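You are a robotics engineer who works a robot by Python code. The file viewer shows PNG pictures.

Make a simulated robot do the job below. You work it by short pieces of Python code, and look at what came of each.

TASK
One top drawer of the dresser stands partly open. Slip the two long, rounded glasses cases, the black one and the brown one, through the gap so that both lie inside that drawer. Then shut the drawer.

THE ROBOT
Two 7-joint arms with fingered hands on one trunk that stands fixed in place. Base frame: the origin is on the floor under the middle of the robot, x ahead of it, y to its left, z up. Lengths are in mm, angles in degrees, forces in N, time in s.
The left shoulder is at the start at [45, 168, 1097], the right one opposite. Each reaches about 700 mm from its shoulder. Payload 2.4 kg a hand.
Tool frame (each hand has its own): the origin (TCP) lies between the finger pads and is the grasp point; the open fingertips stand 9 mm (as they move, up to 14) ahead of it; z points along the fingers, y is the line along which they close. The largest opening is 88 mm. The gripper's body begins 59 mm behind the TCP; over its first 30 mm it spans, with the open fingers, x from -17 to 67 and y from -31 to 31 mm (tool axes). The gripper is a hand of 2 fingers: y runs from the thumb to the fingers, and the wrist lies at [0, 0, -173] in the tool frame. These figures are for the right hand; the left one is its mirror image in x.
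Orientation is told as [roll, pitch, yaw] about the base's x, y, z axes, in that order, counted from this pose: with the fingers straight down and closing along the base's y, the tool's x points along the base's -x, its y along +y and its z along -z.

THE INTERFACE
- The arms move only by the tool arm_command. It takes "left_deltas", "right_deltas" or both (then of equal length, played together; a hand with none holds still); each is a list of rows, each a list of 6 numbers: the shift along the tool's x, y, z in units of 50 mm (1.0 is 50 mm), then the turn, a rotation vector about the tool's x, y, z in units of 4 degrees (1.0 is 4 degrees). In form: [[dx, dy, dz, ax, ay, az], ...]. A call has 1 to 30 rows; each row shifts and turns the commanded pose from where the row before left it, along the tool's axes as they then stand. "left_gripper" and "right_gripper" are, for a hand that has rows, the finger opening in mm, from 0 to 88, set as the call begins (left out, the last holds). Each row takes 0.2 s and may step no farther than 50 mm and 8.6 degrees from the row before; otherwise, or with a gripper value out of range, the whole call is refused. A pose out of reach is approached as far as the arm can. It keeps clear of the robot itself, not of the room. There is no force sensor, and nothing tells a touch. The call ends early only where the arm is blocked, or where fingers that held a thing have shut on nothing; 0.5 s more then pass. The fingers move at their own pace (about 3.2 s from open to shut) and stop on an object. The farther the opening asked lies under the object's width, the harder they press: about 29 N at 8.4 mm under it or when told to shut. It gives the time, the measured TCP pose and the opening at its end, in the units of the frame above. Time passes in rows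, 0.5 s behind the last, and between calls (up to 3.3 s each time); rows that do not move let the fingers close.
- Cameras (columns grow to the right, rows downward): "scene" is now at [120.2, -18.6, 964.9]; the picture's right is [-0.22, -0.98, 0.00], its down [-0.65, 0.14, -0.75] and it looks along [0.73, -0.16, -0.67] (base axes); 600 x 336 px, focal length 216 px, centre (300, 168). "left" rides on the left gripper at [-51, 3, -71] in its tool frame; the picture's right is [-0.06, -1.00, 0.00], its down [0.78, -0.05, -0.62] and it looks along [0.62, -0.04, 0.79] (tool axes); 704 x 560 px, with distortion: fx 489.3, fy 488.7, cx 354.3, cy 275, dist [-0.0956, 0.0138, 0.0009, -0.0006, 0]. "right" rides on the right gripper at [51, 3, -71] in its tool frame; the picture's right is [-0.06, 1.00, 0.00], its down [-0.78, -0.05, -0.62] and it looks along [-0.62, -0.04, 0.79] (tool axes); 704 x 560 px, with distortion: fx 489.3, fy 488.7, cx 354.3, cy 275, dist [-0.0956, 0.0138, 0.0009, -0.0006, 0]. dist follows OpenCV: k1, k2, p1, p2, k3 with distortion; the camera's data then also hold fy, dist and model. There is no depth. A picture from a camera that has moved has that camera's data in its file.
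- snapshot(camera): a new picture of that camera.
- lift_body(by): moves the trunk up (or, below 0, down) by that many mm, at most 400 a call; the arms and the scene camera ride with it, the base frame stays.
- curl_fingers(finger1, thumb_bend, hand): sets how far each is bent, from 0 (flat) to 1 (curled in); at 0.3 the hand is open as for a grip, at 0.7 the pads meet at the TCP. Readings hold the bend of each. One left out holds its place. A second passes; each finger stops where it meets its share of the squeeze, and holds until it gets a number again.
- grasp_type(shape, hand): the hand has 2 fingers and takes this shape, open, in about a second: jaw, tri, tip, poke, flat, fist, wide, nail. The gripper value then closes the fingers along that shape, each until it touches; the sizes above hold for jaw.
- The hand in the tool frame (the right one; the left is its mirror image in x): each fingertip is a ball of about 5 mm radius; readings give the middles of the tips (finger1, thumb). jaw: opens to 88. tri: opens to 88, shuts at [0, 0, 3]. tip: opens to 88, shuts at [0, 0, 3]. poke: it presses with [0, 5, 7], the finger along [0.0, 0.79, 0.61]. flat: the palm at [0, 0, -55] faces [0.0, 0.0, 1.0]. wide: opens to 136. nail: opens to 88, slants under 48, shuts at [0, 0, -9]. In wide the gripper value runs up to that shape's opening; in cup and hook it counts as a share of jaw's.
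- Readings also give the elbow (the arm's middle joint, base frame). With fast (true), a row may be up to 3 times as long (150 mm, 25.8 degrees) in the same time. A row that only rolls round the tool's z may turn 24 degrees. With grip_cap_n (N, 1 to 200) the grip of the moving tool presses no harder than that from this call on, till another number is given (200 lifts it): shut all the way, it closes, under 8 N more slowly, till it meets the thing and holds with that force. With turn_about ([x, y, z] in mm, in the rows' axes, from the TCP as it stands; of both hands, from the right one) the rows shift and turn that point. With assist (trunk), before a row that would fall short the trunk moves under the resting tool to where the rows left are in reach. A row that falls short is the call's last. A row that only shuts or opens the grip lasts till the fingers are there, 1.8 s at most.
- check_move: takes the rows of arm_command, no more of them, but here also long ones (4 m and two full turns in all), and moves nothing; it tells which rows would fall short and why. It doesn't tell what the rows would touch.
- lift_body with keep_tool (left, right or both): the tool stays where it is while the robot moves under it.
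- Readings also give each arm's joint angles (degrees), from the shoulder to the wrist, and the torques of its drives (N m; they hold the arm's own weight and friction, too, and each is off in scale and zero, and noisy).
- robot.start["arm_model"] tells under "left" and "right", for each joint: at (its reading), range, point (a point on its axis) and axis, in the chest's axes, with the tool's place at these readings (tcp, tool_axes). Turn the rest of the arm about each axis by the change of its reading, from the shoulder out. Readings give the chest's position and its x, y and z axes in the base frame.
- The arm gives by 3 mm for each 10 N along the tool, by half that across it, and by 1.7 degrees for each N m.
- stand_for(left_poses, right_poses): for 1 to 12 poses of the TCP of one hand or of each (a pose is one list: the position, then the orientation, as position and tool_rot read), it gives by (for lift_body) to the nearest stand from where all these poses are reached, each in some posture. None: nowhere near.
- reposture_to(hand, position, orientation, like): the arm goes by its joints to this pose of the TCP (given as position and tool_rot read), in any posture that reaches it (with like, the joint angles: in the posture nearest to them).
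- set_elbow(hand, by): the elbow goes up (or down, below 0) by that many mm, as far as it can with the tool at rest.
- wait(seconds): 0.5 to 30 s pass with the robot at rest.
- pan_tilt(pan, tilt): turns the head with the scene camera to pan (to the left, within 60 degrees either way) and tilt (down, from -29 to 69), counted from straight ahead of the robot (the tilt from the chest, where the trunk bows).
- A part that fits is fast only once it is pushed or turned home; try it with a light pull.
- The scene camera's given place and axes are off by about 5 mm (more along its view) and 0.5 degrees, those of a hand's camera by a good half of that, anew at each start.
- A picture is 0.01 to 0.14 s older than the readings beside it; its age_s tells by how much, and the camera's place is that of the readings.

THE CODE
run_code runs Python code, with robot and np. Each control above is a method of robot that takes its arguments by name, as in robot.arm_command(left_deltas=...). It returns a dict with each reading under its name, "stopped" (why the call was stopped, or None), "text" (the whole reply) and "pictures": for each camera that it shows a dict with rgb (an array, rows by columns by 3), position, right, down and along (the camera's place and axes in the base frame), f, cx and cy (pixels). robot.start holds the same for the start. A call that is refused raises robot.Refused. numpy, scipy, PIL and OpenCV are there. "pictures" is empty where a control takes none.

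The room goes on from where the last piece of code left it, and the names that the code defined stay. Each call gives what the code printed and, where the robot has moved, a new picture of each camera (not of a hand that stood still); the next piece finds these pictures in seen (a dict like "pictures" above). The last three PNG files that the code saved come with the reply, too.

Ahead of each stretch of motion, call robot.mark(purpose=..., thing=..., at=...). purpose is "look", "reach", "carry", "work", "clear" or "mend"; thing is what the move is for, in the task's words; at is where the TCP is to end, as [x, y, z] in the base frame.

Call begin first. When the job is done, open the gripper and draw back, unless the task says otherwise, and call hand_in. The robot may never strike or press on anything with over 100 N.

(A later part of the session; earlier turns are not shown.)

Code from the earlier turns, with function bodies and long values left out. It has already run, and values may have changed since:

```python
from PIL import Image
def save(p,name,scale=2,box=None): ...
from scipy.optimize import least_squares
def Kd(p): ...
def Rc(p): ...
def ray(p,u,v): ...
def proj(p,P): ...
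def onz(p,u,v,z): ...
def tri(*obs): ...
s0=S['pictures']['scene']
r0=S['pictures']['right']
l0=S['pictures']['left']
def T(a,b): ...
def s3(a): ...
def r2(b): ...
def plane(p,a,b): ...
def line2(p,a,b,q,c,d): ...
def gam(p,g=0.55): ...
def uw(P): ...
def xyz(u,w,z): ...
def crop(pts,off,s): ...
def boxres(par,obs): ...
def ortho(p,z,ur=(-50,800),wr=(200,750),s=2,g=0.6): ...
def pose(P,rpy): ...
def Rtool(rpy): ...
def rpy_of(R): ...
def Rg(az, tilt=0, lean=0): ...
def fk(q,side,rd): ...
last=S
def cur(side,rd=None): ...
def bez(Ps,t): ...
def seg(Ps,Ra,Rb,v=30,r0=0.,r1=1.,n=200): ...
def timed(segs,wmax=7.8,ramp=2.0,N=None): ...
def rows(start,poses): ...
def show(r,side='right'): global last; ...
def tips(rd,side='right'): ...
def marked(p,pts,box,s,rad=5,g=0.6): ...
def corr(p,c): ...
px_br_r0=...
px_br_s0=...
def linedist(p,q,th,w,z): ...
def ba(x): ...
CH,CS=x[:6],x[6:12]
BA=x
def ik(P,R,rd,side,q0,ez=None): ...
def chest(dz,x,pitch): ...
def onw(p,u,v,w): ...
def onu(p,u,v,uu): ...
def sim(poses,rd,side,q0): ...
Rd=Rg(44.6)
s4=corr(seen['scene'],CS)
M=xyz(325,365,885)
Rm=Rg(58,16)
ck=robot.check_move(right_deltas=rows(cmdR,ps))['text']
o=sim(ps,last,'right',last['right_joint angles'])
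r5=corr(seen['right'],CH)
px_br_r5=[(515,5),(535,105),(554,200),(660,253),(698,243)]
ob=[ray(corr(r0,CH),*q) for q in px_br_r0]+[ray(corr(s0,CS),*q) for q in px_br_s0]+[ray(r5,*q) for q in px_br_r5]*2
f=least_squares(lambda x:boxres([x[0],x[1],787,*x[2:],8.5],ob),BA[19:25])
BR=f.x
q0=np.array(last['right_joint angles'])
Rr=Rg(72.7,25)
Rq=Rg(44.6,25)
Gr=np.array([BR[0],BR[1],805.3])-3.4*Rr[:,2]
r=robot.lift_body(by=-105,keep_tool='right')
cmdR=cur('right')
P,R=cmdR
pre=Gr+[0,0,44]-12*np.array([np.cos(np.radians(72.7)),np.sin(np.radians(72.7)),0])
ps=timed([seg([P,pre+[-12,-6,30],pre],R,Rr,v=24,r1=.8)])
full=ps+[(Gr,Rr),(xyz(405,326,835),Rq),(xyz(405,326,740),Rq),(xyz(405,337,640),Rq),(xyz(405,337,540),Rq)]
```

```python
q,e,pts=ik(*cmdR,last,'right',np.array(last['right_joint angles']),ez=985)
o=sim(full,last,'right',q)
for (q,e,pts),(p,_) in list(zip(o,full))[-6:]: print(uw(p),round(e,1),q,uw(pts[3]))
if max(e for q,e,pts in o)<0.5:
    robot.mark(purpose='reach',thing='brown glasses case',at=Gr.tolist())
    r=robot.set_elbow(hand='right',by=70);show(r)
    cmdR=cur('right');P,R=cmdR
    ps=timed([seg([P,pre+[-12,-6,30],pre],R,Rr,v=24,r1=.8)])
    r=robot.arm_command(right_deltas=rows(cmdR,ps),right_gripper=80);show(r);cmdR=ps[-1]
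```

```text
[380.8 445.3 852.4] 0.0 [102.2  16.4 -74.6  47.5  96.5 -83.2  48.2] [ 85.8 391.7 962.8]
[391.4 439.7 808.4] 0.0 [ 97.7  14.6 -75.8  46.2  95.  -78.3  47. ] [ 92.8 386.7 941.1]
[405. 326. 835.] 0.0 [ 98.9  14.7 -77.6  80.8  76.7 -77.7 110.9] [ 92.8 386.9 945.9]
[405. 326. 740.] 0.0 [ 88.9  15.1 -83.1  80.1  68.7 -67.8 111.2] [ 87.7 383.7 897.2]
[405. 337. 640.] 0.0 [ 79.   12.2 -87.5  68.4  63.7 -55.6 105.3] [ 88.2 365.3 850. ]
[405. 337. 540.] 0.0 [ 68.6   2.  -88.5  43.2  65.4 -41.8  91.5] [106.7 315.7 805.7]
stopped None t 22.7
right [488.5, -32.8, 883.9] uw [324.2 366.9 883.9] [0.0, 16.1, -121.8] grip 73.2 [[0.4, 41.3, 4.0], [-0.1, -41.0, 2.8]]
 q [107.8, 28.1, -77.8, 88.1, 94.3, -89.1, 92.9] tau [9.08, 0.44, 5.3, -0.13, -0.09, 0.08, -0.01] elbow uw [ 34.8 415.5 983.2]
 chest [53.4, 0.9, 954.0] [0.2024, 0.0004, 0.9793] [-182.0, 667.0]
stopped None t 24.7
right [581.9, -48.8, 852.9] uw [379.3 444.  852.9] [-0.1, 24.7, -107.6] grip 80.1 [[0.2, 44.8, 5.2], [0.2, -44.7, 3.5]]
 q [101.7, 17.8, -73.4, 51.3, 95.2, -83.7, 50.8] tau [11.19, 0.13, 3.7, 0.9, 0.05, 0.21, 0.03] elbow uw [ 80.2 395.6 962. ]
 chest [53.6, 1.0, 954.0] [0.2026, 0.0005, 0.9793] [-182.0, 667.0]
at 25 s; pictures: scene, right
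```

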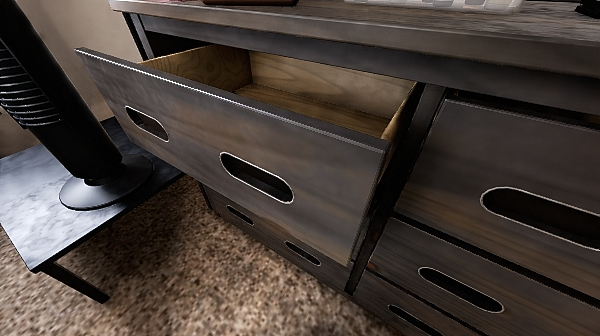

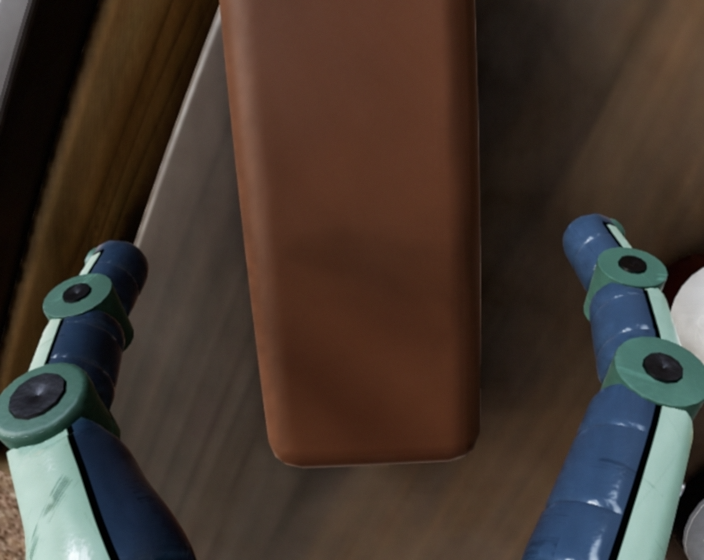

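```python
r6=corr(seen['right'],CH)
ob2=ob[:-5]+[ray(r6,*q) for q in [(219,8),(231,130),(248,290),(268,440),(310,467),(430,462),(479,420),(481,290),(479,130),(475,8)]]*2
f=least_squares(lambda x:boxres([x[0],x[1],787,*x[2:],8.5],ob2),BR);print(f.x,f.fun)
if np.linalg.norm(f.x[:2]-BR[:2])<5:
    BR=f.x;Rr=Rg(BR[2],25);Gr=np.array([BR[0],BR[1],805.3])-3.4*Rr[:,2]
    P,R=cmdR
    ps=timed([seg([P,Gr+0.3*(P-Gr)+[0,0,8],Gr],R,Rr,v=20,r1=.6)],ramp=1.5)
    robot.mark(purpose='reach',thing='brown glasses case',at=Gr.tolist())
    r=robot.arm_command(right_deltas=rows(cmdR,ps));show(r);cmdR=ps[-1]
    r=robot.arm_command(right_deltas=[[0]*6],right_gripper=48,grip_cap_n=22);show(r)
```

```text
[588.4 -35.6  72.7 152.4  60.   39.5] [ 0.4  0.4  0.4  0.1 -0.   0.4  0.5 -0.   0.2  0.6  0.5  0.9 -0.1  0.5
  0.6  0.2 -1.8  0.6  1.3 -0.9 -1.2 -0.8 -0.4 -0.4  0.5  1.3  1.4  0.9
 -0.3  0.  -0.3 -0.3 -0.2 -0.6 -0.5 -0.4 -0.3  0.1  0.  -0.2 -0.3 -0.3
 -0.2 -0.6 -0.5 -0.4 -0.3  0.1  0.  -0.2]
stopped None t 25.9
right [587.4, -36.7, 809.9] uw [391.7 439.3 809.9] [0.0, 24.7, -107.6] grip 80.1 [[0.2, 44.8, 5.2], [0.2, -44.7, 3.5]]
 q [97.0, 15.8, -73.9, 49.6, 92.8, -79.2, 49.5] tau [10.72, 0.53, 3.64, 0.98, 0.05, 0.22, 0.01] elbow uw [ 86.3 389.  939.1]
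 chest [53.6, 1.0, 954.0] [0.2026, 0.0005, 0.9793] [-182.0, 667.0]
stopped None t 27.2
right [587.4, -36.7, 810.1] uw [391.7 439.3 810.1] [0.0, 24.7, -107.6] grip 52.2 [[-0.5, 31.0, 4.0], [-0.3, -33.0, 3.4]]
 q [97.0, 15.8, -73.9, 49.6, 92.8, -79.2, 49.5] tau [10.7, 0.47, 3.77, 0.72, 0.08, 0.28, -0.04] elbow uw [ 86.3 389.  939.1]
 chest [53.6, 1.0, 954.0] [0.2026, 0.0005, 0.9793] [-182.0, 667.0]
at 27 s; pictures: scene, right
```

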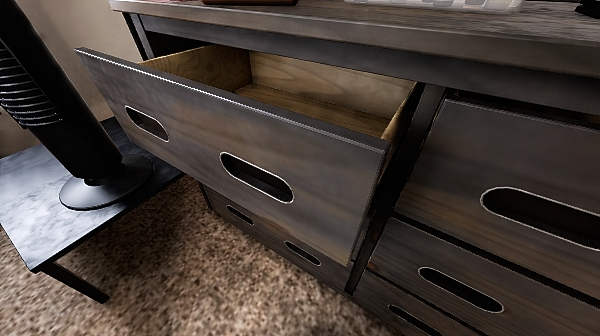

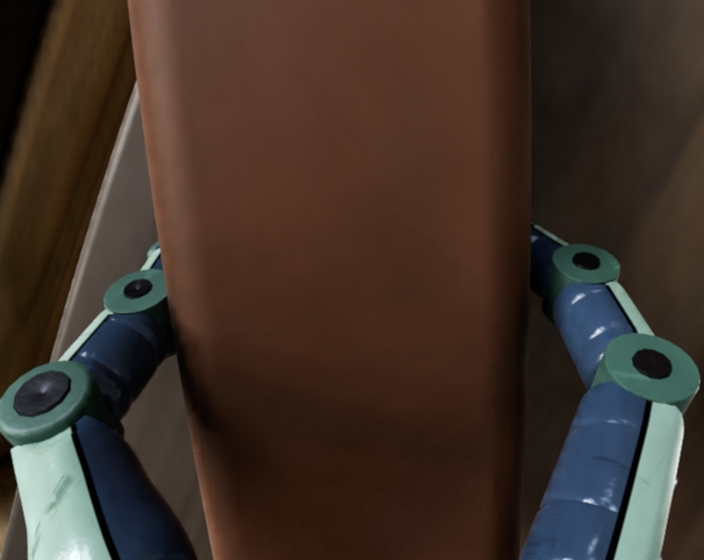

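```python
a=corr(r0,CH)
print('tights edge',[uw(onz(a,*q,523)) for q in crop([(545,455),(885,195)],(350,130),4)])
def clear(pts):
    A=uw(pts[3]);B=uw(pts[5]);t=np.linspace(0,1,30)[:,None];L=(A+(B-A)*t)[:,1:]
    def d(L,lo,hi): return np.linalg.norm(np.maximum(np.maximum(np.array(lo)-L,L-np.array(hi)),0),axis=1)
    top=d(L,[380,765],[900,787]);fr=d(L,[256,500],[274,717])
    return np.array([top[0],top.min(),fr.min()])
print('elbow radius',[np.linalg.norm(np.cross(xyz(6.1,292.2,841.3)-o,d)).round(1) for o,d in (ray(s4,455,135),ray(s4,530,68),ray(s4,530,195))],'forearm',[ (lambda n:abs((xyz(6.1,292.2,841.3)-o)@n)/np.linalg.norm(n))(np.cross(d,xyz(224.4-6.1,336.8-292.2,717-841.3))).round(1) for o,d in (ray(s4,320,128),ray(s4,320,167),ray(s4,420,113),ray(s4,420,183))])
P,R=cmdR;A=xyz(402,327,770)
ps=timed([seg([P,P+[0,0,30],P+[0,0,33],xyz(394,400,841)],R,Rg(61,25),v=22,r0=.3),seg([xyz(394,400,841),xyz(402,327,841),xyz(402,327,841),xyz(402,327,815),A],Rg(61,25),Rq,v=24,r1=.5)])
E=xyz(402,337,544)
ps2=timed([seg([A,xyz(402,327,720),xyz(402,336,705),xyz(402,336,660)],Rq,Rq,v=26),seg([xyz(402,336,660),xyz(402,337,567)],Rq,Rq,v=26),seg([xyz(402,337,567),E],Rq,Rq,v=10)])
ck=robot.check_move(right_deltas=rows(cmdR,ps+ps2))['text'];print(ck)
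for (q,e,pts),(p,rr) in zip(sim(ps+ps2,last,'right',last['right_joint angles']),ps+ps2): print(uw(p),rpy_of(rr)[2].round(),round(e,1),uw(pts[3]),clear(pts))
if 'every row is in reach' in ck:
    robot.mark(purpose='carry',thing='brown glasses case',at=E.tolist())
    r=robot.arm_command(right_deltas=rows(cmdR,ps));show(r);cmdR=ps[-1]
```

```text
tights edge [array([520.5, 446.5, 523. ]), array([523.3, 304.9, 523. ])]
elbow radius [np.float64(46.8), np.float64(47.7), np.float64(38.1)] forearm [np.float64(28.9), np.float64(26.9), np.float64(29.2), np.float64(36.7)]
every row is in reach
right fingertips at the last pose, as now bent (base frame): [[545.0, 21.0, 542.0], [499.0, 67.0, 542.0]]
[391.9 439.9 813.7] -107.0 0.0 [ 94.6 384.7 940.9] [153.9 153.9 249.8]
[392.  438.6 829.6] -108.0 0.0 [ 95.1 384.6 949. ] [162.  162.  257.1]
[392.8 423.5 840.2] -115.0 0.0 [ 84.2 392.4 950.9] [163.9 163.9 262.1]
[393.9 402.3 841. ] -119.0 0.0 [ 79.1 395.8 949.4] [162.4 162.4 262.4]
[396.3 379.4 840.9] -122.0 0.0 [ 79.1 395.8 949. ] [162. 162. 262.]
[398.8 356.4 840.2] -126.0 0.0 [ 81.7 394.1 949.2] [162.2 162.2 261.4]
[401.  335.8 834.7] -132.0 0.0 [ 86.3 391.  948.1] [161.1 161.1 259. ]
[401.9 327.9 816.4] -135.0 0.0 [ 87.9 389.6 939.4] [152.4 152.4 250.7]
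[402.  327.  793.2] -135.0 0.0 [ 86.9 389.4 927.5] [140.5 140.5 237.2]
[402.  327.  775.8] -135.0 0.0 [ 86.1 388.8 918.6] [131.6 131.6 222.1]
[402. 327. 770.] -135.0 0.0 [ 85.8 388.5 915.7] [128.7 128.7 216.5]
[402. 327. 764.] -135.0 0.0 [ 85.6 388.1 912.6] [125.6 125.6 210.7]
[402.  327.8 746.1] -135.0 0.0 [ 85.  386.8 903.6] [116.6 116.6 193.6]
[402.  330.2 722.3] -135.0 0.0 [ 84.2 384.5 891.9] [104.9 101.1 171.6]
[402.  333.5 698.6] -135.0 0.0 [ 83.8 381.4 880.4] [ 93.4  82.2 150.7]
[402.  335.7 674.7] -135.0 0.0 [ 84.2 377.  868.9] [ 82.   62.9 130.1]
[402.  336.1 650.8] -135.0 0.0 [ 85.4 371.2 857.4] [ 71.   47.9 109.9]
[402.  336.4 626.9] -135.0 0.0 [ 87.3 364.  846.1] [61.2 38.6 91.3]
[402.  336.6 602.9] -135.0 0.0 [ 90.1 355.4 834.9] [53.9 35.6 75.8]
[402.  336.9 579. ] -135.0 0.0 [ 93.9 344.7 823.9] [51.1 38.5 65.6]
[402.  337.  562.4] -135.0 0.0 [ 97.4 335.7 816.3] [53.1 43.7 63. ]
[402.  337.  553.2] -135.0 0.0 [ 99.7 330.  812.2] [56.  46.7 62.3]
[402.  337.  546.3] -135.0 0.0 [101.6 325.3 809.2] [59.1 49.6 61.1]
[402. 337. 544.] -135.0 0.0 [102.3 323.6 808.2] [60.3 50.7 60.5]
stopped None t 29.8
right [515.4, 49.2, 770.5] uw [401.  327.6 770.5] [0.1, 24.7, -135.6] grip 52.5 [[-0.5, 31.0, 4.0], [-0.3, -33.0, 3.4]]
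 q [95.8, 17.0, -86.0, 84.1, 74.2, -68.9, 114.2] tau [9.87, 0.38, 5.4, 0.01, -0.05, 0.32, -0.09] elbow uw [ 81.3 392.2 924.2]
 chest [53.7, 1.9, 952.8] [0.2041, 0.0007, 0.9789] [-182.0, 667.0]
at 30 s; pictures: scene, right
```

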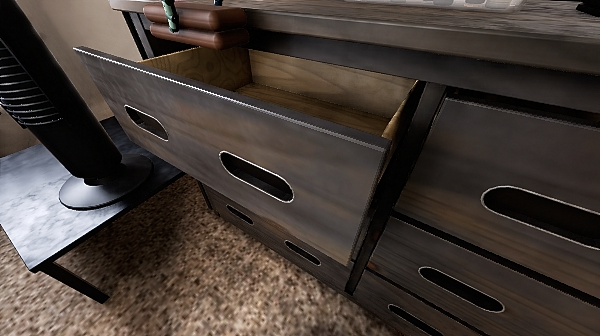

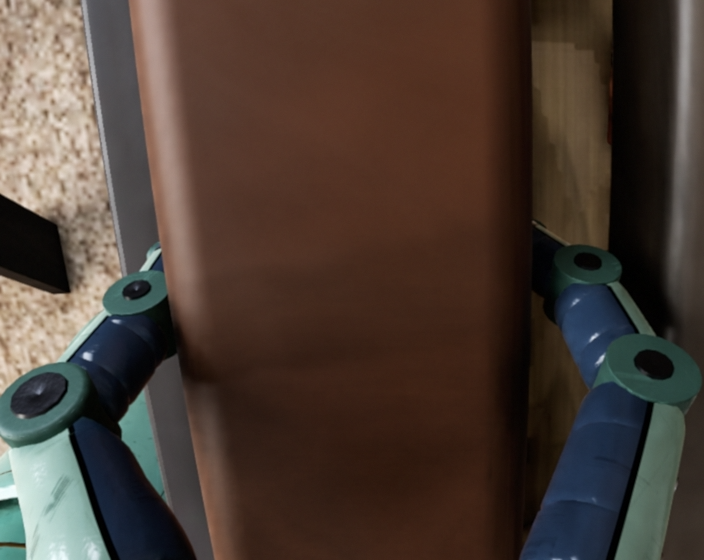

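```python
def desc(lean,w):
    Rl=Rg(44.6,25,-lean);P,R=cmdR
    return timed([seg([P,xyz(402,327,720),xyz(402,w,705),xyz(402,w,660)],R,Rl,v=26,r0=.2),seg([xyz(402,w,660),xyz(404,w,590)],Rl,Rl,v=26),seg([xyz(404,w,590),xyz(405,w,565)],Rl,Rg(44.6,25,-lean*.6),v=22),seg([xyz(405,w,565),xyz(405,w,544)],Rg(44.6,25,-lean*.6),Rq,v=10)])
q0=np.array(last['right_joint angles'])
for ez in (None,950,970):
    q=q0 if ez is None else ik(*cmdR,last,'right',q0,ez=ez)[0]
    for lean,w in ((0,335),(4,335),(6,338)):
        o=sim(desc(lean,w),last,'right',q);print(ez,lean,w,np.array([clear(pts) for _,e,pts in o]).min(0),max(e for _,e,p in o).round(1))
print(uw(fk(q0,'right',last)[0][3]),uw(last['right_elbow']),uw(fk(q0,'right',last)[1]))
```

```text
None 0 335 [54.3 36.6 58.8] 0.0
None 4 335 [55.7 42.4 55.2] 0.0
None 6 338 [56.5 43.7 53.7] 0.0
950 0 335 [62.8 37.1 59.5] 0.0
950 4 335 [63.4 43.3 55.2] 0.0
950 6 338 [63.5 44.2 53.7] 0.0
970 0 335 [68.9 38.1 59.8] 0.0
970 4 335 [68.9 44.4 55.2] 0.0
970 6 338 [68.6 45.5 53.7] 0.0
[ 84.  391.1 924.9] [ 81.3 392.2 924.2] [398.  323.4 772.3]
at 30 s; pictures: none, as the robot has not moved
```

```python
ps=desc(4,335);E=ps[-1][0]
ck=robot.check_move(right_deltas=rows(cmdR,ps))['text'];print(ck)
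if 'every row is in reach' in ck:
    robot.mark(purpose='carry',thing='brown glasses case',at=E.tolist())
    r=robot.arm_command(right_deltas=rows(cmdR,ps));show(r);cmdR=ps[-1]
```

```text
every row is in reach
right fingertips at the last pose, as now bent (base frame): [[546.0, 24.0, 541.0], [500.0, 71.0, 542.0]]
stopped stopped in row 9 (right hand): the arm was blocked; the commanded pose is now the measured one t 32.0
right [520.5, 47.6, 617.3] uw [403.5 332.3 617.3] [4.2, 24.7, -133.9] grip 52.5 [[-0.5, 31.0, 4.0], [-0.3, -33.0, 3.4]]
 q [80.4, 11.0, -95.5, 68.8, 60.4, -51.6, 112.0] tau [9.68, 0.61, 4.31, -1.19, -0.19, 0.29, -0.08] elbow uw [ 91.1 359.4 850.4]
 chest [52.1, 0.5, 954.2] [0.2012, 0.0013, 0.9795] [-183.0, 667.0]
at 32 s; pictures: scene, right
```

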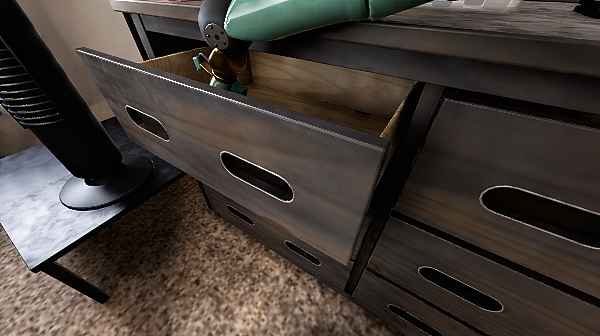

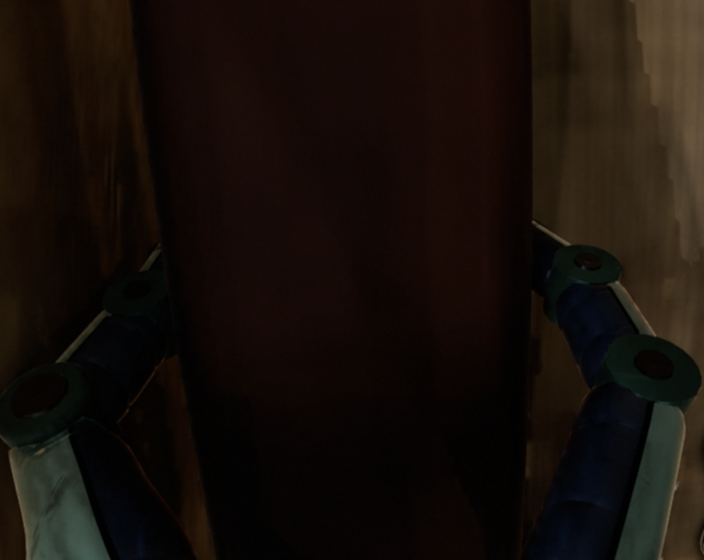

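```python
print(last['text'][:600])
s7=corr(seen['scene'],CS);rd7=last
P,R=cur('right');pts,tc,_=fk(last['right_joint angles'],'right',last)
print(uw(pts),uw(tc),uw(P),'wrist',uw(P-173*R[:,2]))
pp=np.vstack([np.array([[0,0,-59],[0,0,-91],[0,0,-118],[0,0,-173]])@R.T+P,pts[3:5]])
Image.fromarray(marked(s7,pp,(150,0,600,170),4,rad=2,g=.55)).save('t2.png')
def dd(L,lo,hi): return np.linalg.norm(np.maximum(np.maximum(np.array(lo)-L,L-np.array(hi)),0),axis=-1)
for (q,e,pt),(p,rr) in zip(sim(ps,last,'right',q0),ps):
    print(uw(p),'elbow',uw(pt[3]),'j5',uw(pt[4]),dd(uw(pt[3:6])[:,1:],[380,765],[900,787]),dd(uw((pt[4]+pt[5])/2)[1:],[380,765],[900,787]).round(1))
print('drawer front corners',uw(onz(s7,387,150,717)),uw(onz(s7,75,50,717)))
```

```text
clock: 32.0
left_position: [325.9, 144.2, 931.0]
left_tool_rot: [0.0, 0.1, 0.0]
left_gripper_width: 88.0
left_shape: jaw
left_bend: [0.3, 0.3]
left_fingertips: [[-0.5, 49.5, 3.2], [-0.4, -49.7, 3.8]]
left_joint angles: [109.0, 49.2, -61.7, 122.4, -65.9, 115.2, -10.1]
left_joint torques: [6.11, -0.73, 2.62, -0.41, -0.15, -0.1, 0.07]
left_elbow: [258.8, 356.5, 986.4]
right_position: [520.5, 47.6, 617.3]
right_tool_rot: [4.2, 24.7, -133.9]
right_gripper_width: 52.5
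right_shape: jaw
right_bend: [0.46, 0.47]
right_fingertips: [[-0.5, 31.0, 4.0], [-0.3, -33.0, 3.4]]
right_joint angles: [80.4, 11.0, 
[[-24.5 121.1 951.2]
 [-69.6 166.7 951.3]
 [-27.7 230.  922.8]
 [ 91.8 361.4 851.9]
 [170.8 365.6 822.5]
 [327.4 319.6 775.8]
 [350.5 323.1 726. ]] [400.3 330.6 619.2] [403.5 332.3 617.3] wrist [331.1 321.4 774. ]
[402. 327. 764.] elbow [ 85.4 387.8 921.2] j5 [169.8 385.8 918.9] [134.2 131.9 144. ] 135.0
[402.  327.7 746. ] elbow [ 85.1 386.6 912.1] j5 [169.4 385.1 906.5] [125.1 119.5 127.2] 120.0
[402.  329.9 722. ] elbow [ 85.5 384.1 900.9] j5 [169.3 383.2 890.6] [113.9 103.6 106.1] 100.9
[402.  332.8 698.1] elbow [ 86.3 380.6 889.9] j5 [169.4 380.7 875. ] [102.9  88.   86.5] 82.3
[402.  334.7 674.2] elbow [ 87.8 375.9 878.7] j5 [170.  377.2 859.2] [91.7 72.2 70.1] 64.7
[402.3 335.  650.1] elbow [ 89.9 369.8 866.9] j5 [170.8 372.7 843. ] [80.5 56.5 59.4] 49.3
[403.  335.  626.1] elbow [ 92.5 362.2 854.8] j5 [172.  367.6 826.7] [70.1 41.6 56. ] 38.5
[403.7 335.  602. ] elbow [ 95.9 352.9 842.7] j5 [173.5 361.4 810.6] [62.  30.  56.4] 37.3
[404.4 335.  579.8] elbow [ 99.5 342.3 831.3] j5 [175.  354.9 795.6] [58.2 26.6 61.3] 39.7
[405.  335.  562.5] elbow [102.9 332.2 822.1] j5 [176.2 349.  783.7] [59.3 31.  68.4] 43.1
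[405.  335.  553.3] elbow [104.9 326.  817.1] j5 [176.7 345.7 777.2] [61.8 34.3 72.9] 46.3
[405.  335.  546.3] elbow [106.7 320.7 813.3] j5 [177.2 342.7 772.4] [64.9 37.3 76.9] 49.6
[405. 335. 544.] elbow [107.4 318.7 812.1] j5 [177.5 341.6 770.8] [66.2 38.4 78.3] 50.9
drawer front corners [ 95.  256.7 717. ] [678.3 251.4 717. ]
at 32 s; pictures: t2.png
```

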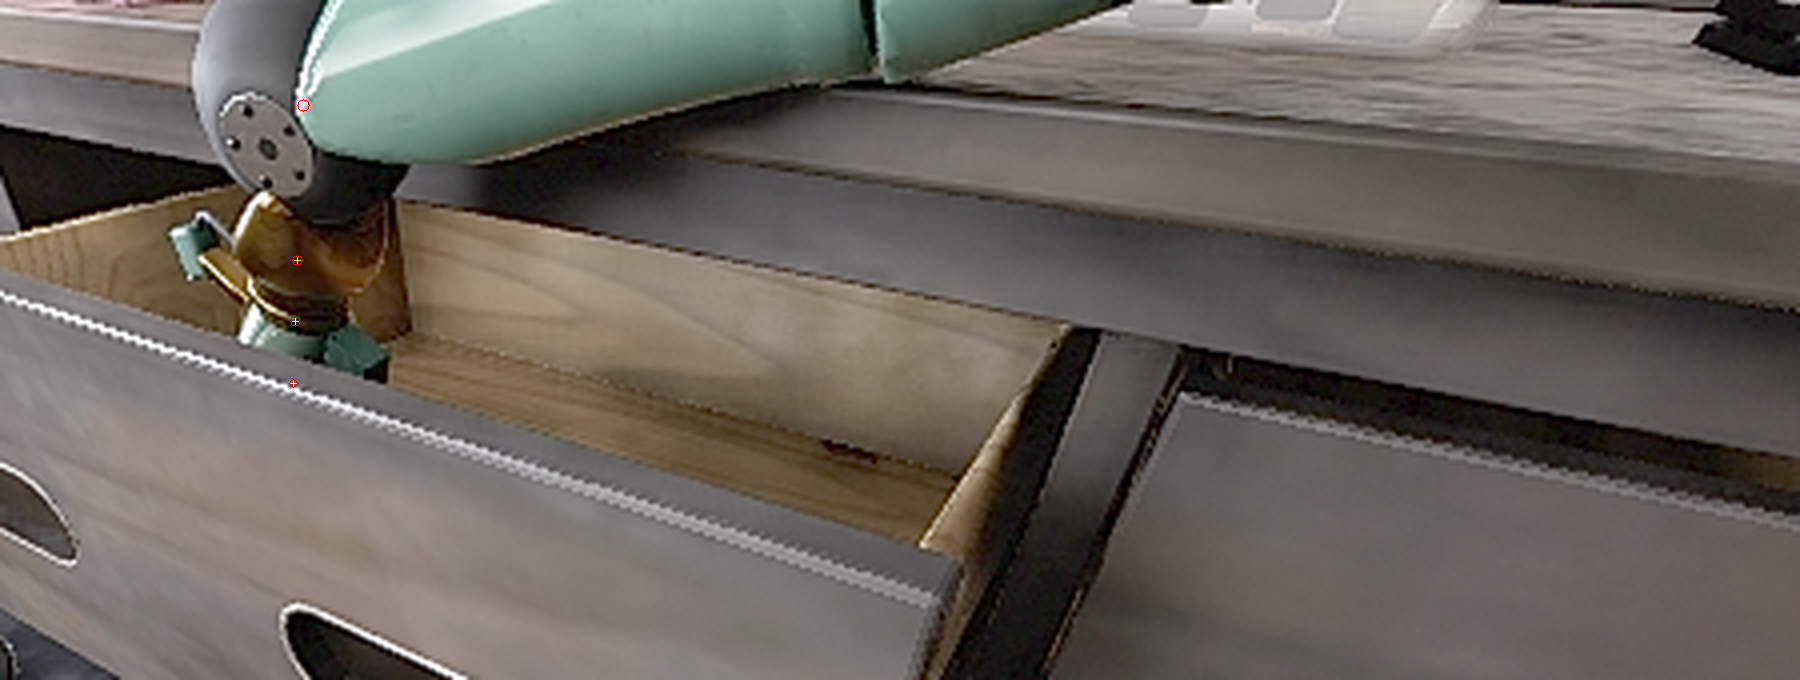

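```python
def clear(pts):
    t=np.linspace(0,1,15)[:,None];Q=uw(pts)[:,1:]+[1.5,-1.5]
    L=np.vstack([Q[3]+(Q[4]-Q[3])*t,Q[4]+(Q[5]-Q[4])*t])
    top=dd(L,[380,765],[900,787]);fr=dd(L,[256,500],[274,717])
    return np.array([top[0],top[15],top.min(),fr.min()])
cmdR=cur('right');q0=np.array(last['right_joint angles']);print('now',clear(fk(q0,'right',last)[0]))
def desc2(lean,w,u=405):
    Rl=Rg(44.6,25,-lean);P,R=cmdR
    return timed([seg([P,xyz(u,w,590)],R,Rl,v=18),seg([xyz(u,w,590),xyz(u,w,565)],Rl,Rg(44.6,25,-lean*.6),v=18),seg([xyz(u,w,565),xyz(u,w,544)],Rg(44.6,25,-lean*.6),Rq,v=10)])
for by in (20,40,55,70,85):
    q=q0
    for k in np.linspace(0,by,6)[1:]: q,e,pts=ik(*cmdR,last,'right',q,ez=851+k)
    print(by,q,uw(pts[3]),clear(pts))
    o=sim(desc2(4,334),last,'right',q);print('   ',np.array([clear(pts) for _,e,pts in o]).min(0),max(e for _,e,p in o).round(1),o[-1][0])
```

```text
now [65.7 36.3 33.  74.2]
20 [  85.7    9.1 -105.    66.7   67.5  -46.1  114.1] [102.9 360.7 871. ] [84.4 50.6 38.4 74.1]
    [64.4 28.4 27.9 54.6] 0.0 [  74.4    1.8 -102.6   44.6   76.1  -37.1   95.9]
40 [  91.     7.2 -114.7   66.7   74.1  -40.4  117. ] [112.2 359.4 891. ] [104.2  66.6  43.2  74.1]
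    [71.1 31.5 31.  54.6] 0.0 [  77.6    0.8 -111.1   44.6   83.6  -33.5   97. ]
55 [  94.9    5.1 -122.2   66.7   79.5  -35.8  118.7] [120.2 355.8 905.9] [119.6  79.   46.4  74.1]
    [76.2 34.5 33.3 54.6] 0.0 [  79.8   -0.2 -117.4   44.6   89.5  -30.9   97.3]
70 [  98.7    2.3 -130.1   66.7   85.9  -30.7  119.9] [129.3 349.3 920.9] [135.6  92.   49.4  74.1]
    [81.9 37.8 35.8 54.6] 0.0 [  81.9   -1.4 -123.5   44.6   95.8  -28.3   97. ]
85 [ 102.5   -1.4 -138.6   66.7   94.2  -25.   119.9] [139.9 339.1 935.8] [152.5 105.8  52.3  74.1]
    [88.3 42.3 38.4 54.6] 0.0 [  83.9   -2.9 -129.8   44.6  103.   -25.6   96. ]
at 32 s; pictures: none, as the robot has not moved
```

```python
def desc3(lean,w,um,u):
    Rl=Rg(44.6,25,-lean);Rh=Rg(44.6,25,-lean*.55);P,R=cmdR
    return timed([seg([P,xyz(um,w,617),xyz(um,w,605),xyz((um+u)/2,w,585)],R,Rl,v=16,r1=.5),seg([xyz((um+u)/2,w,585),xyz(u,w,565),xyz(u,w,558)],Rl,Rh,v=14),seg([xyz(u,w,558),xyz(u,w,544)],Rh,Rq,v=8)])
for by in (40,65):
    q=q0
    for k in np.linspace(0,by,6)[1:]: q,e,pts=ik(*cmdR,last,'right',q,ez=851+k)
    for lean,w,um,u in ((5,334,428,428),(5,334,448,426),(7,334,448,426),(7,334,455,430)):
        o=sim(desc3(lean,w,um,u),last,'right',q);print(by,lean,w,um,u,np.array([clear(pts) for _,e,pts in o])[1:].min(0),max(e for _,e,p in o).round(1),min(x[0][3] for x in o).round(1))
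print(robot.check_move(right_deltas=rows(cmdR,desc3(7,334,448,426)))['text'])
```

```text
40 5 334 428 428 [88.6 48.8 45.2 51. ] 0.0 22.9
40 5 334 448 426 [88.  48.6 45.7 51.1] 0.0 26.2
40 7 334 448 426 [88.6 49.8 46.8 46.4] 0.0 26.2
40 7 334 455 430 [93.3 54.2 46.4 46.5] 0.0 18.0
65 5 334 428 428 [96.4 54.3 48.9 51. ] 0.0 22.9
65 5 334 448 426 [95.3 53.1 49.4 51.1] 0.0 26.2
65 7 334 448 426 [95.8 54.1 51.2 46.4] 0.0 26.2
65 7 334 455 430 [99.2 57.7 50.9 46.5] 0.0 18.0
every row is in reach
right fingertips at the last pose, as now bent (base frame): [[563.0, 41.0, 541.0], [517.0, 87.0, 541.0]]
at 32 s; pictures: scene
```

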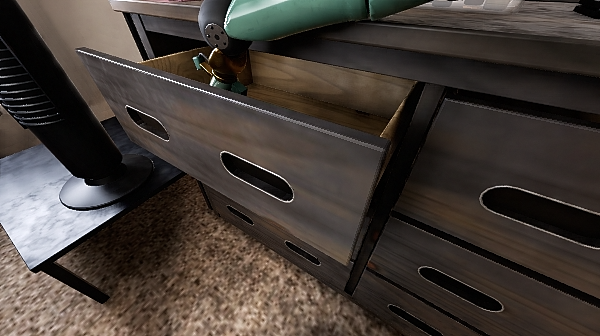

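```python
E=xyz(427,334,544)
robot.mark(purpose='mend',thing='brown glasses case',at=cmdR[0].tolist())
r=robot.set_elbow(hand='right',by=60);show(r);cmdR=cur('right')
ps=desc3(5,334,430,427)
o=sim(ps,last,'right',last['right_joint angles']);cl=np.array([clear(pts) for _,e,pts in o]).min(0);print(cl)
ck=robot.check_move(right_deltas=rows(cmdR,ps))['text'];print(ck)
if r['stopped'] is None and 'every row is in reach' in ck and cl.min()>44:
    robot.mark(purpose='carry',thing='brown glasses case',at=E.tolist())
    r=robot.arm_command(right_deltas=rows(cmdR,ps));show(r);cmdR=ps[-1]
```

```text
stopped None t 33.0
right [521.2, 48.4, 616.9] uw [404.5 332.2 616.9] [4.3, 24.7, -133.8] grip 52.5 [[-0.5, 31.0, 4.0], [-0.3, -33.0, 3.4]]
 q [95.8, 5.9, -122.2, 69.3, 77.2, -36.1, 121.4] tau [10.39, 0.17, 4.06, -0.61, -0.04, 0.3, 0.01] elbow uw [120.1 358.9 906.2]
 chest [54.6, 1.9, 953.5] [0.204, 0.0011, 0.979] [-183.0, 667.0]
[89.1 48.1 45.1 51. ]
every row is in reach
right fingertips at the last pose, as now bent (base frame): [[563.0, 41.0, 541.0], [517.0, 87.0, 542.0]]
stopped None t 35.2
right [540.3, 62.7, 543.9] uw [428.1 335.5 543.9] [0.2, 25.1, -135.1] grip 52.5 [[-0.5, 31.0, 4.0], [-0.3, -33.0, 3.4]]
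 q [76.6, -5.8, -110.8, 32.4, 92.2, -34.4, 86.7] tau [7.98, -0.84, 2.0, -0.9, 0.03, 0.0, -0.03] elbow uw [135.9 296.4 829.7]
 chest [54.2, 1.9, 953.6] [0.2036, 0.0012, 0.9791] [-183.0, 667.0]
at 35 s; pictures: scene, right
```

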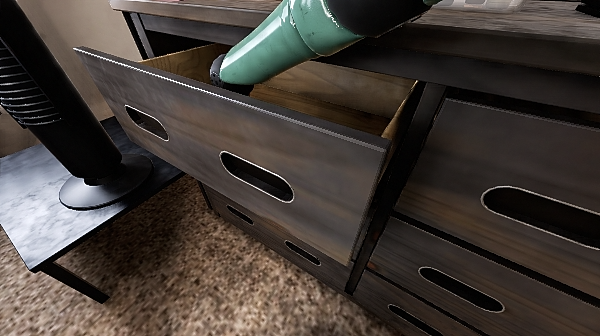

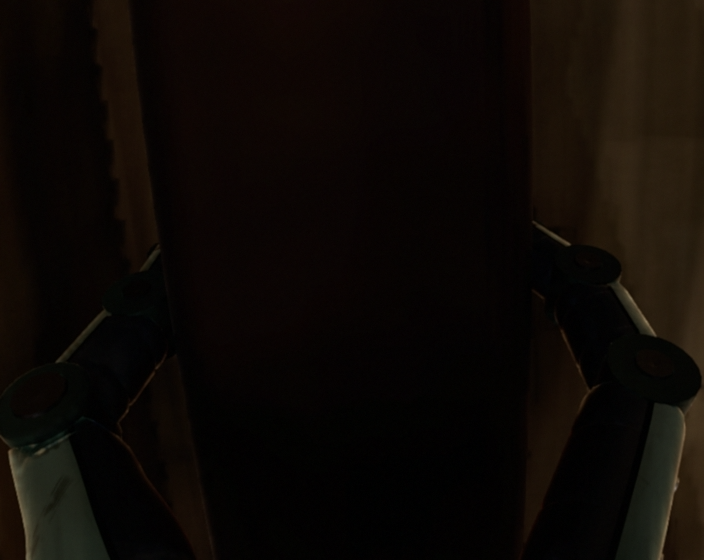

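```python
lN=robot.snapshot(camera='left')['pictures']['left']
print('knot',tri((l0,77,60),(lN,18,93)),'foot',onz(l0,268,103,0))
save(lN,'l1.png',1)
P,R=cmdR;Rl=Rg(44.6,25,-5);Pk=xyz(430,335,860)
psR=timed([seg([P,xyz(428,334,560),xyz(432,334,580)],Rq,Rl,v=17),seg([xyz(432,334,580),xyz(448,335,640),xyz(450,333,670)],Rl,Rl,v=28),
  seg([xyz(450,333,670),xyz(452,328,710),xyz(450,326,750)],Rl,Rg(44.6,25,-2),v=30),seg([xyz(450,326,750),xyz(446,324,820),Pk],Rg(44.6,25,-2),Rq,v=30)])
for (q,e,pts),(p,rr) in zip(sim(psR,last,'right',last['right_joint angles']),psR): print(uw(p),round(e,1),q,uw(pts[3]),clear(pts))
cmdL=cur('left');PL,RL=cmdL
for tl in (55,65):
    Rp=Rg(134.6,-tl);B0=xyz(392,225,680);B1=xyz(392,390,680)
    psL=timed([seg([PL,xyz(370,140,720),B0],RL,Rp,v=28)],N=len(psR));push=timed([seg([B0,B1],Rp,Rp,v=30)])
    for (q,e,pts),(p,rr) in list(zip(sim(psL+push,last,'left',last['left_joint angles']),psL+push))[::2]: print('L',uw(p),round(e,1),q,pts[3])
    print(robot.check_move(left_deltas=rows(cmdL,psL+push))['text'])
s8=corr(seen['scene'],CS)
print('closed front',[uw(onz(corr(s0,CS),*s3(q),717)) for q in ((1210,548),(1500,657),(1795,765))],'open',uw(onz(corr(s0,CS),*s3((1057,715)),717)))
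print('closed front',[uw(onz(s7,*q,717)) for q in crop([(1190,398),(1790,523),(925,602)],(150,0),4)])
```

```text
knot (array([192.2, 519.5, 462. ]), [1.0, 1.0]) foot [-20.9 328.3   0. ]
[427.3 334.  548.2] 0.0 [  76.8   -6.  -111.    32.2   92.   -34.7   87.3] [139.7 296.2 830.4] [92.4 52.2 50.5 58.6]
[428.7 334.  560.7] 0.0 [  80.2   -4.3 -114.2   38.9   87.8  -34.7   95.6] [138.9 307.7 842.7] [89.1 48.3 46.8 54.7]
[431.5 334.  577.3] 0.0 [  83.9   -3.3 -116.6   44.7   83.8  -35.7  103. ] [140.1 316.3 857.6] [92.9 52.4 47.  51. ]
[437.8 334.3 602.4] 0.0 [  87.7   -2.4 -116.2   48.4   83.8  -38.1  105.1] [141.9 323.3 874.3] [102.1  63.3  49.1  62.7]
[443.9 334.3 629.4] 0.0 [  91.3   -1.7 -115.2   51.4   84.8  -40.8  105.9] [143.1 328.8 891.1] [114.   78.9  54.4  82.6]
[448.6 333.7 656.7] 0.0 [  94.8   -1.  -114.    54.1   86.   -43.4  106.6] [143.5 333.5 907.8] [127.5  96.9  63.5 105.8]
[450.6 331.2 685.2] 0.0 [  98.4    0.1 -112.5   57.5   87.6  -46.1  107.3] [141.8 339.2 925.3] [142.4 116.5  79.8 131.6]
[451.  328.3 714.7] 0.0 [ 101.8    1.5 -110.5   60.5   89.8  -48.9  107.4] [138.5 344.7 942.4] [157.5 136.7 101.9 159.9]
[450.3 326.3 744.3] 0.0 [ 105.     2.9 -108.5   62.8   92.2  -51.8  107.1] [134.6 349.2 958.5] [172.5 156.8 126.8 188.7]
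[448.2 325.7 773.9] 0.0 [ 108.3    4.1 -106.6   64.7   94.4  -54.7  106.9] [130.  352.7 974.6] [187.9 177.2 153.4 217.7]
[444.6 326.6 803.3] 0.0 [ 111.3    5.5 -104.7   66.2   96.6  -57.7  106.4] [124.4 355.9 990. ] [202.8 197.3 180.4 247. ]
[438.8 329.4 832.3] 0.0 [ 114.3    7.2 -102.8   67.4   98.9  -60.7  105.5] [ 117.2  359.5 1004.5] [216.8 216.6 207.  276.2]
[432.5 333.3 853.2] 0.0 [ 116.3    8.7 -101.4   68.2  100.7  -62.9  104.6] [ 110.3  362.9 1014.6] [226.6 230.3 226.3 297.8]
[430. 335. 860.] 0.0 [ 117.     9.3 -100.9   68.5  101.2  -63.6  104.3] [ 107.6  364.2 1017.8] [229.7 234.6 229.7 304.9]
L [334.5 127.4 924.8] 0.0 [107.9  49.7 -61.8 123.3 -67.5 114.1 -11.2] [260.5 360.4 984.2]
L [342.2 131.3 881.6] 0.0 [100.5  55.2 -62.8 130.5 -78.2 105.9 -18.6] [244.3 377.8 959.5]
L [351.5 138.6 832.7] 0.0 [ 91.5  61.5 -65.5 136.6 -92.4  94.  -27.6] [220.5 395.3 934.9]
L [361.4 150.3 784.8] 0.0 [  81.7   66.8  -69.8  138.9 -108.4   78.8  -36.6] [195.6 408.  914.8]
L [372.1 168.6 739.2] 0.0 [  71.9   69.4  -74.7  136.  -124.5   60.   -45.3] [177.6 413.4 897.2]
L [382.6 193.9 702.8] 0.0 [  64.3   68.   -77.9  127.9 -136.7   40.2  -53.1] [173.9 410.1 878.1]
L [390.9 220.8 682.1] 0.0 [  61.1   64.   -80.1  118.  -141.9   23.8  -60.8] [181.8 400.6 861. ]
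L [392.  231.9 680. ] 0.0 [  61.6   61.9  -80.5  115.6 -141.8   22.2  -62.1] [188.9 395.2 856.4]
L [392. 280. 680.] 0.0 [  65.4   52.2  -81.1  107.9 -139.7   25.3  -62.9] [223.5 366.6 843.2]
L [392. 335. 680.] 0.0 [  69.7   41.3  -82.5   97.  -136.1   26.4  -64.9] [259.7 327.6 836.6]
L [392.  383.1 680. ] 0.0 [  73.6   31.6  -84.5   85.1 -131.    25.3  -68.4] [287.4 287.7 837.9]
left hand would fall short: row 18, 19, 20, 21, 22 (row 18: the arm would meet the other arm; short by 16.0 mm and 0.0 degrees; the last pose is in reach with the trunk moved by -50.0 mm; with assist the robot looks for a place from which the rows are in reach)
left fingertips at the last pose, as now bent (base frame): [[589.0, 31.0, 679.0], [519.0, -38.0, 679.0]]
L [334.6 127.4 924.6] 0.0 [107.8  49.8 -61.8 123.4 -67.7 113.9 -11.3] [260.2 360.7 984. ]
L [342.6 131.5 879.6] 0.0 [100.   56.2 -62.5 131.8 -79.5 104.6 -18.8] [240.9 380.7 958.1]
L [352.3 139.4 828.6] 0.0 [ 90.   63.7 -65.4 138.7 -95.6  90.5 -27.8] [211.5 400.9 932.7]
L [362.7 152.2 778.9] 0.0 [  78.7   70.1  -70.6  141.2 -114.6   71.8  -36.3] [180.8 415.  913.3]
L [373.4 171.3 734.1] 0.0 [  67.6   72.5  -75.8  136.9 -134.2   49.8  -42.4] [162.2 419.4 896. ]
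L [383.2 195.6 701. ] 0.0 [  58.3   69.8  -77.1  127.3 -150.7   29.1  -45. ] [160.3 414.2 873.5]
L [391.  221.1 682. ] 0.0 [  50.8   64.3  -73.4  116.  -161.6   12.5  -47.1] [165.2 401.7 845.8]
L [392.  231.9 680. ] 0.0 [  51.2   62.   -73.6  113.4 -162.2   10.8  -47.9] [171.7 395.9 839.5]
L [392. 280. 680.] 0.0 [  58.4   53.   -77.8  106.5 -158.8   13.8  -49.3] [208.3 369.2 828.4]
L [392. 335. 680.] 0.0 [  64.9   42.5  -81.5   96.2 -155.3   14.8  -50.3] [247.  332.1 823.4]
L [392.  383.1 680. ] 0.0 [  70.2   33.   -85.3   84.9 -151.5   13.4  -51. ] [277.6 293.8 826.6]
left hand would fall short: row 18, 19, 20, 21, 22 (row 18: the arm would meet the other arm; short by 16.0 mm and 0.0 degrees; the last pose is in reach with the trunk moved by -50.0 mm; with assist the robot looks for a place from which the rows are in reach)
left fingertips at the last pose, as now bent (base frame): [[589.0, 31.0, 680.0], [519.0, -39.0, 679.0]]
closed front [array([ 68.2, 395.2, 717. ]), array([-59.4, 395.1, 717. ]), array([-155.6,  396.7,  717. ])] open [ 98.3 258.4 717. ]
closed front [array([ 65.9, 389.3, 717. ]), array([-54.8, 388.8, 717. ]), array([ 99.1, 253.8, 717. ])]
at 35 s; pictures: scene, l1.png
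```

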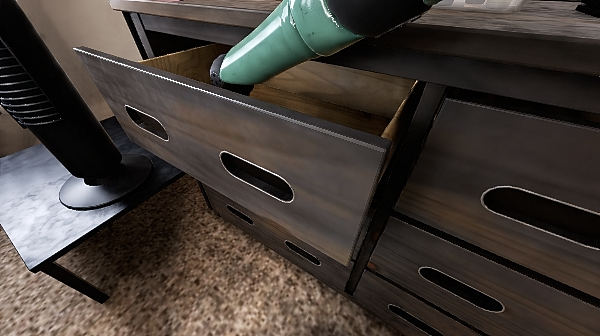

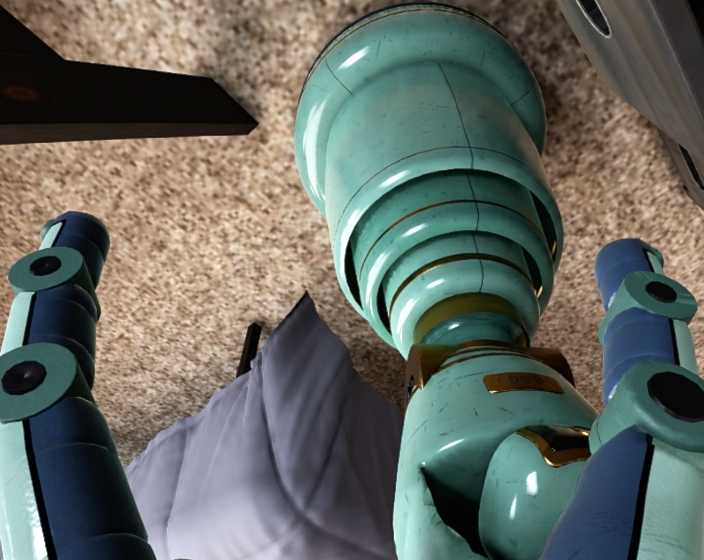

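```python
print('tip',tri((l0,268,103),(lN,258,125)))
Pk=xyz(440,312,775);Rk=Rg(44.6,25,-12)
psR=timed([seg([P,xyz(428,334,560),xyz(432,334,580)],Rq,Rl,v=17),seg([xyz(432,334,580),xyz(448,335,640),xyz(450,334,670)],Rl,Rl,v=28),
  seg([xyz(450,334,670),xyz(452,332,700),xyz(450,330,730)],Rl,Rl,v=30),seg([xyz(450,330,730),xyz(447,328,765),Pk],Rl,Rk,v=30)])
o=sim(psR,last,'right',last['right_joint angles'])
print(np.array([clear(pts) for _,e,pts in o]).min(0))
for az,tl,ln,u in ((44.6,25,-45,400),(44.6,20,-50,400),(44.6,10,-45,400)):
    Rp=Rg(az,tl,ln);B0=xyz(u,235,680);B1=xyz(u,390,680)
    over=timed([seg([Pk,xyz(425,245,790),xyz(u,215,730),B0],Rk,Rp,v=28)]);push=timed([seg([B0,B1],Rp,Rp,v=30)])
    for (q,e,pts),(p,rr) in list(zip(sim(over+push,last,'right',o[-1][0]),over+push))[::2]: print(uw(p),round(e,1),q,uw(pts[3]),uw(pts[5]),clear(pts))
    al=psR+over+push[1::2];print(len(al),robot.check_move(right_deltas=rows(cmdR,al))['text'])
```

```text
tip (array([-39.7, 337.1, -54.2]), [0.3, 0.3])
[89.1 48.4 46.7 51.2]
[438.5 305.6 776.2] 0.0 [ 114.     1.5 -113.1   75.4   83.   -55.6  122.4] [135.3 342.  998.6] [365.6 270.  929.1] [213.2 198.5 177.6 210.6]
[424.7 262.  770.5] 0.0 [ 117.6   -4.6 -116.6   84.6   73.9  -61.   138.3] [ 150.4  317.7 1013. ] [351.9 203.3 916.1] [232.6 216.7 208.9 204.1]
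[407.5 231.6 731.8] 0.0 [ 115.8  -14.2 -123.3   88.2   64.1  -68.7  152. ] [174.6 281.6 999.1] [334.7 144.6 862.5] [231.9 216.2 214.9 181.1]
[400.1 232.8 686.3] 0.0 [ 109.3  -21.7 -132.2   83.6   57.5  -73.5  157.4] [190.  254.1 965.2] [327.3 124.3 799.9] [216.1 202.7 202.7 152.1]
[400.  241.5 680. ] 0.0 [ 108.3  -21.7 -133.9   82.7   56.3  -73.2  157.5] [190.  254.8 960.4] [327.2 130.3 790.9] [211.8 196.8 196.8 142.4]
[400.  286.7 680. ] 0.0 [ 109.3  -16.1 -136.3   83.2   53.9  -68.4  155.9] [179.7 280.  965.3] [327.2 175.5 790.9] [202.4 174.7 170.8 107.1]
[400.  338.3 680. ] 0.0 [ 109.8  -10.4 -138.9   81.7   51.6  -62.3  153. ] [166.6 304.9 967.6] [327.2 227.2 790.9] [193.7 154.1 135.6  77.4]
[400.  383.5 680. ] 0.0 [ 109.5   -6.  -141.1   78.3   50.2  -56.4  149.5] [155.  323.  966.5] [327.2 272.4 790.9] [186.5 140.2 100.1  72.4]
24 every row is in reach
right fingertips at the last pose, as now bent (base frame): [[578.0, -14.0, 701.0], [545.0, 19.0, 655.0]]
[438.5 305.6 776.2] 0.0 [ 114.     1.4 -113.1   75.3   83.1  -55.8  122.4] [135.8 341.5 998.8] [366.  269.5 929.2] [213.5 198.8 178.  210.7]
[424.7 262.  770.5] 0.0 [ 117.9   -6.1 -117.1   83.2   75.   -62.7  137.9] [ 154.3  311.7 1013.6] [356.  198.4 916. ] [234.8 219.7 212.5 205.4]
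[407.5 231.6 731.8] 0.0 [ 115.9  -17.6 -124.3   84.5   67.7  -71.8  150.1] [181.1 267.3 997.8] [343.8 134.6 860.2] [237.  223.7 222.9 185.6]
[400.1 232.8 686.3] 0.0 [ 104.   -23.  -129.    77.4   57.1  -82.3  150.8] [192.4 247.7 943.6] [340.7 111.1 794.1] [202.9 198.6 198.2 155.5]
[400.  241.5 680. ] 0.0 [ 101.7  -22.1 -129.2   76.1   54.3  -83.5  149.6] [190.8 251.4 933.8] [341.2 116.7 784.6] [193.1 189.  188.5 144.8]
[400.  286.7 680. ] 0.0 [ 103.1  -16.4 -131.    77.2   52.5  -78.8  148. ] [181.  277.5 939.6] [341.2 161.9 784.6] [181.7 164.3 164.3 113.5]
[400.  338.3 680. ] 0.0 [ 104.   -10.5 -133.    76.2   50.5  -72.8  145.1] [168.3 302.9 943.2] [341.2 213.6 784.6] [172.2 141.3 135.6  77.7]
[400.  383.5 680. ] 0.0 [ 104.1   -6.1 -134.6   73.3   49.3  -67.   141.7] [156.9 320.9 943.4] [341.2 258.8 784.6] [165.3 125.9 105.4  66.1]
24 every row is in reach
right fingertips at the last pose, as now bent (base frame): [[576.0, -13.0, 703.0], [546.0, 17.0, 654.0]]
[438.5 305.6 776.2] 0.0 [ 114.     1.3 -113.    74.9   83.5  -56.1  122.1] [136.2 341.1 998.5] [366.9 269.7 929.6] [213.3 198.8 178.2 211.1]
[424.7 262.  770.5] 0.0 [ 117.5   -6.9 -116.3   80.1   79.4  -64.2  134.9] [ 156.8  308.6 1011.7] [364.3 200.5 920.6] [233.9 220.5 214.1 209.2]
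[407.5 231.6 731.8] 0.0 [ 115.   -18.5 -122.8   78.3   76.4  -73.2  143.9] [183.4 263.3 994.2] [362.6 138.3 870.5] [235.8 225.3 224.9 191.3]
[400.1 232.8 686.3] 0.0 [ 100.7  -23.  -123.2   68.5   64.2  -85.7  141.8] [192.4 245.6 931.8] [368.6 115.2 809.4] [195.4 195.1 193.9 159.8]
[400.  241.5 680. ] 0.0 [  97.9  -22.1 -122.4   66.7   60.8  -87.2  140.1] [190.4 248.6 920.4] [370.3 120.9 800.5] [185.1 185.3 183.8 149. ]
[400.  286.7 680. ] 0.0 [  99.2  -16.4 -123.4   67.8   59.6  -83.2  137.4] [181.2 274.7 924.9] [370.3 166.1 800.5] [171.4 159.9 159.9 120.6]
[400.  338.3 680. ] 0.0 [  99.9  -10.8 -124.7   66.5   58.5  -77.9  133. ] [169.4 299.  927.3] [370.3 217.7 800.5] [160.  136.5 134.2  89.9]
[400.  383.5 680. ] 0.0 [  99.8   -6.8 -125.6   63.    58.   -72.9  128.1] [159.5 315.3 926.4] [370.3 263.  800.5] [151.7 120.6 106.3  82. ]
24 every row is in reach
right fingertips at the last pose, as now bent (base frame): [[577.0, -15.0, 701.0], [544.0, 18.0, 655.0]]
at 35 s; pictures: scene
```

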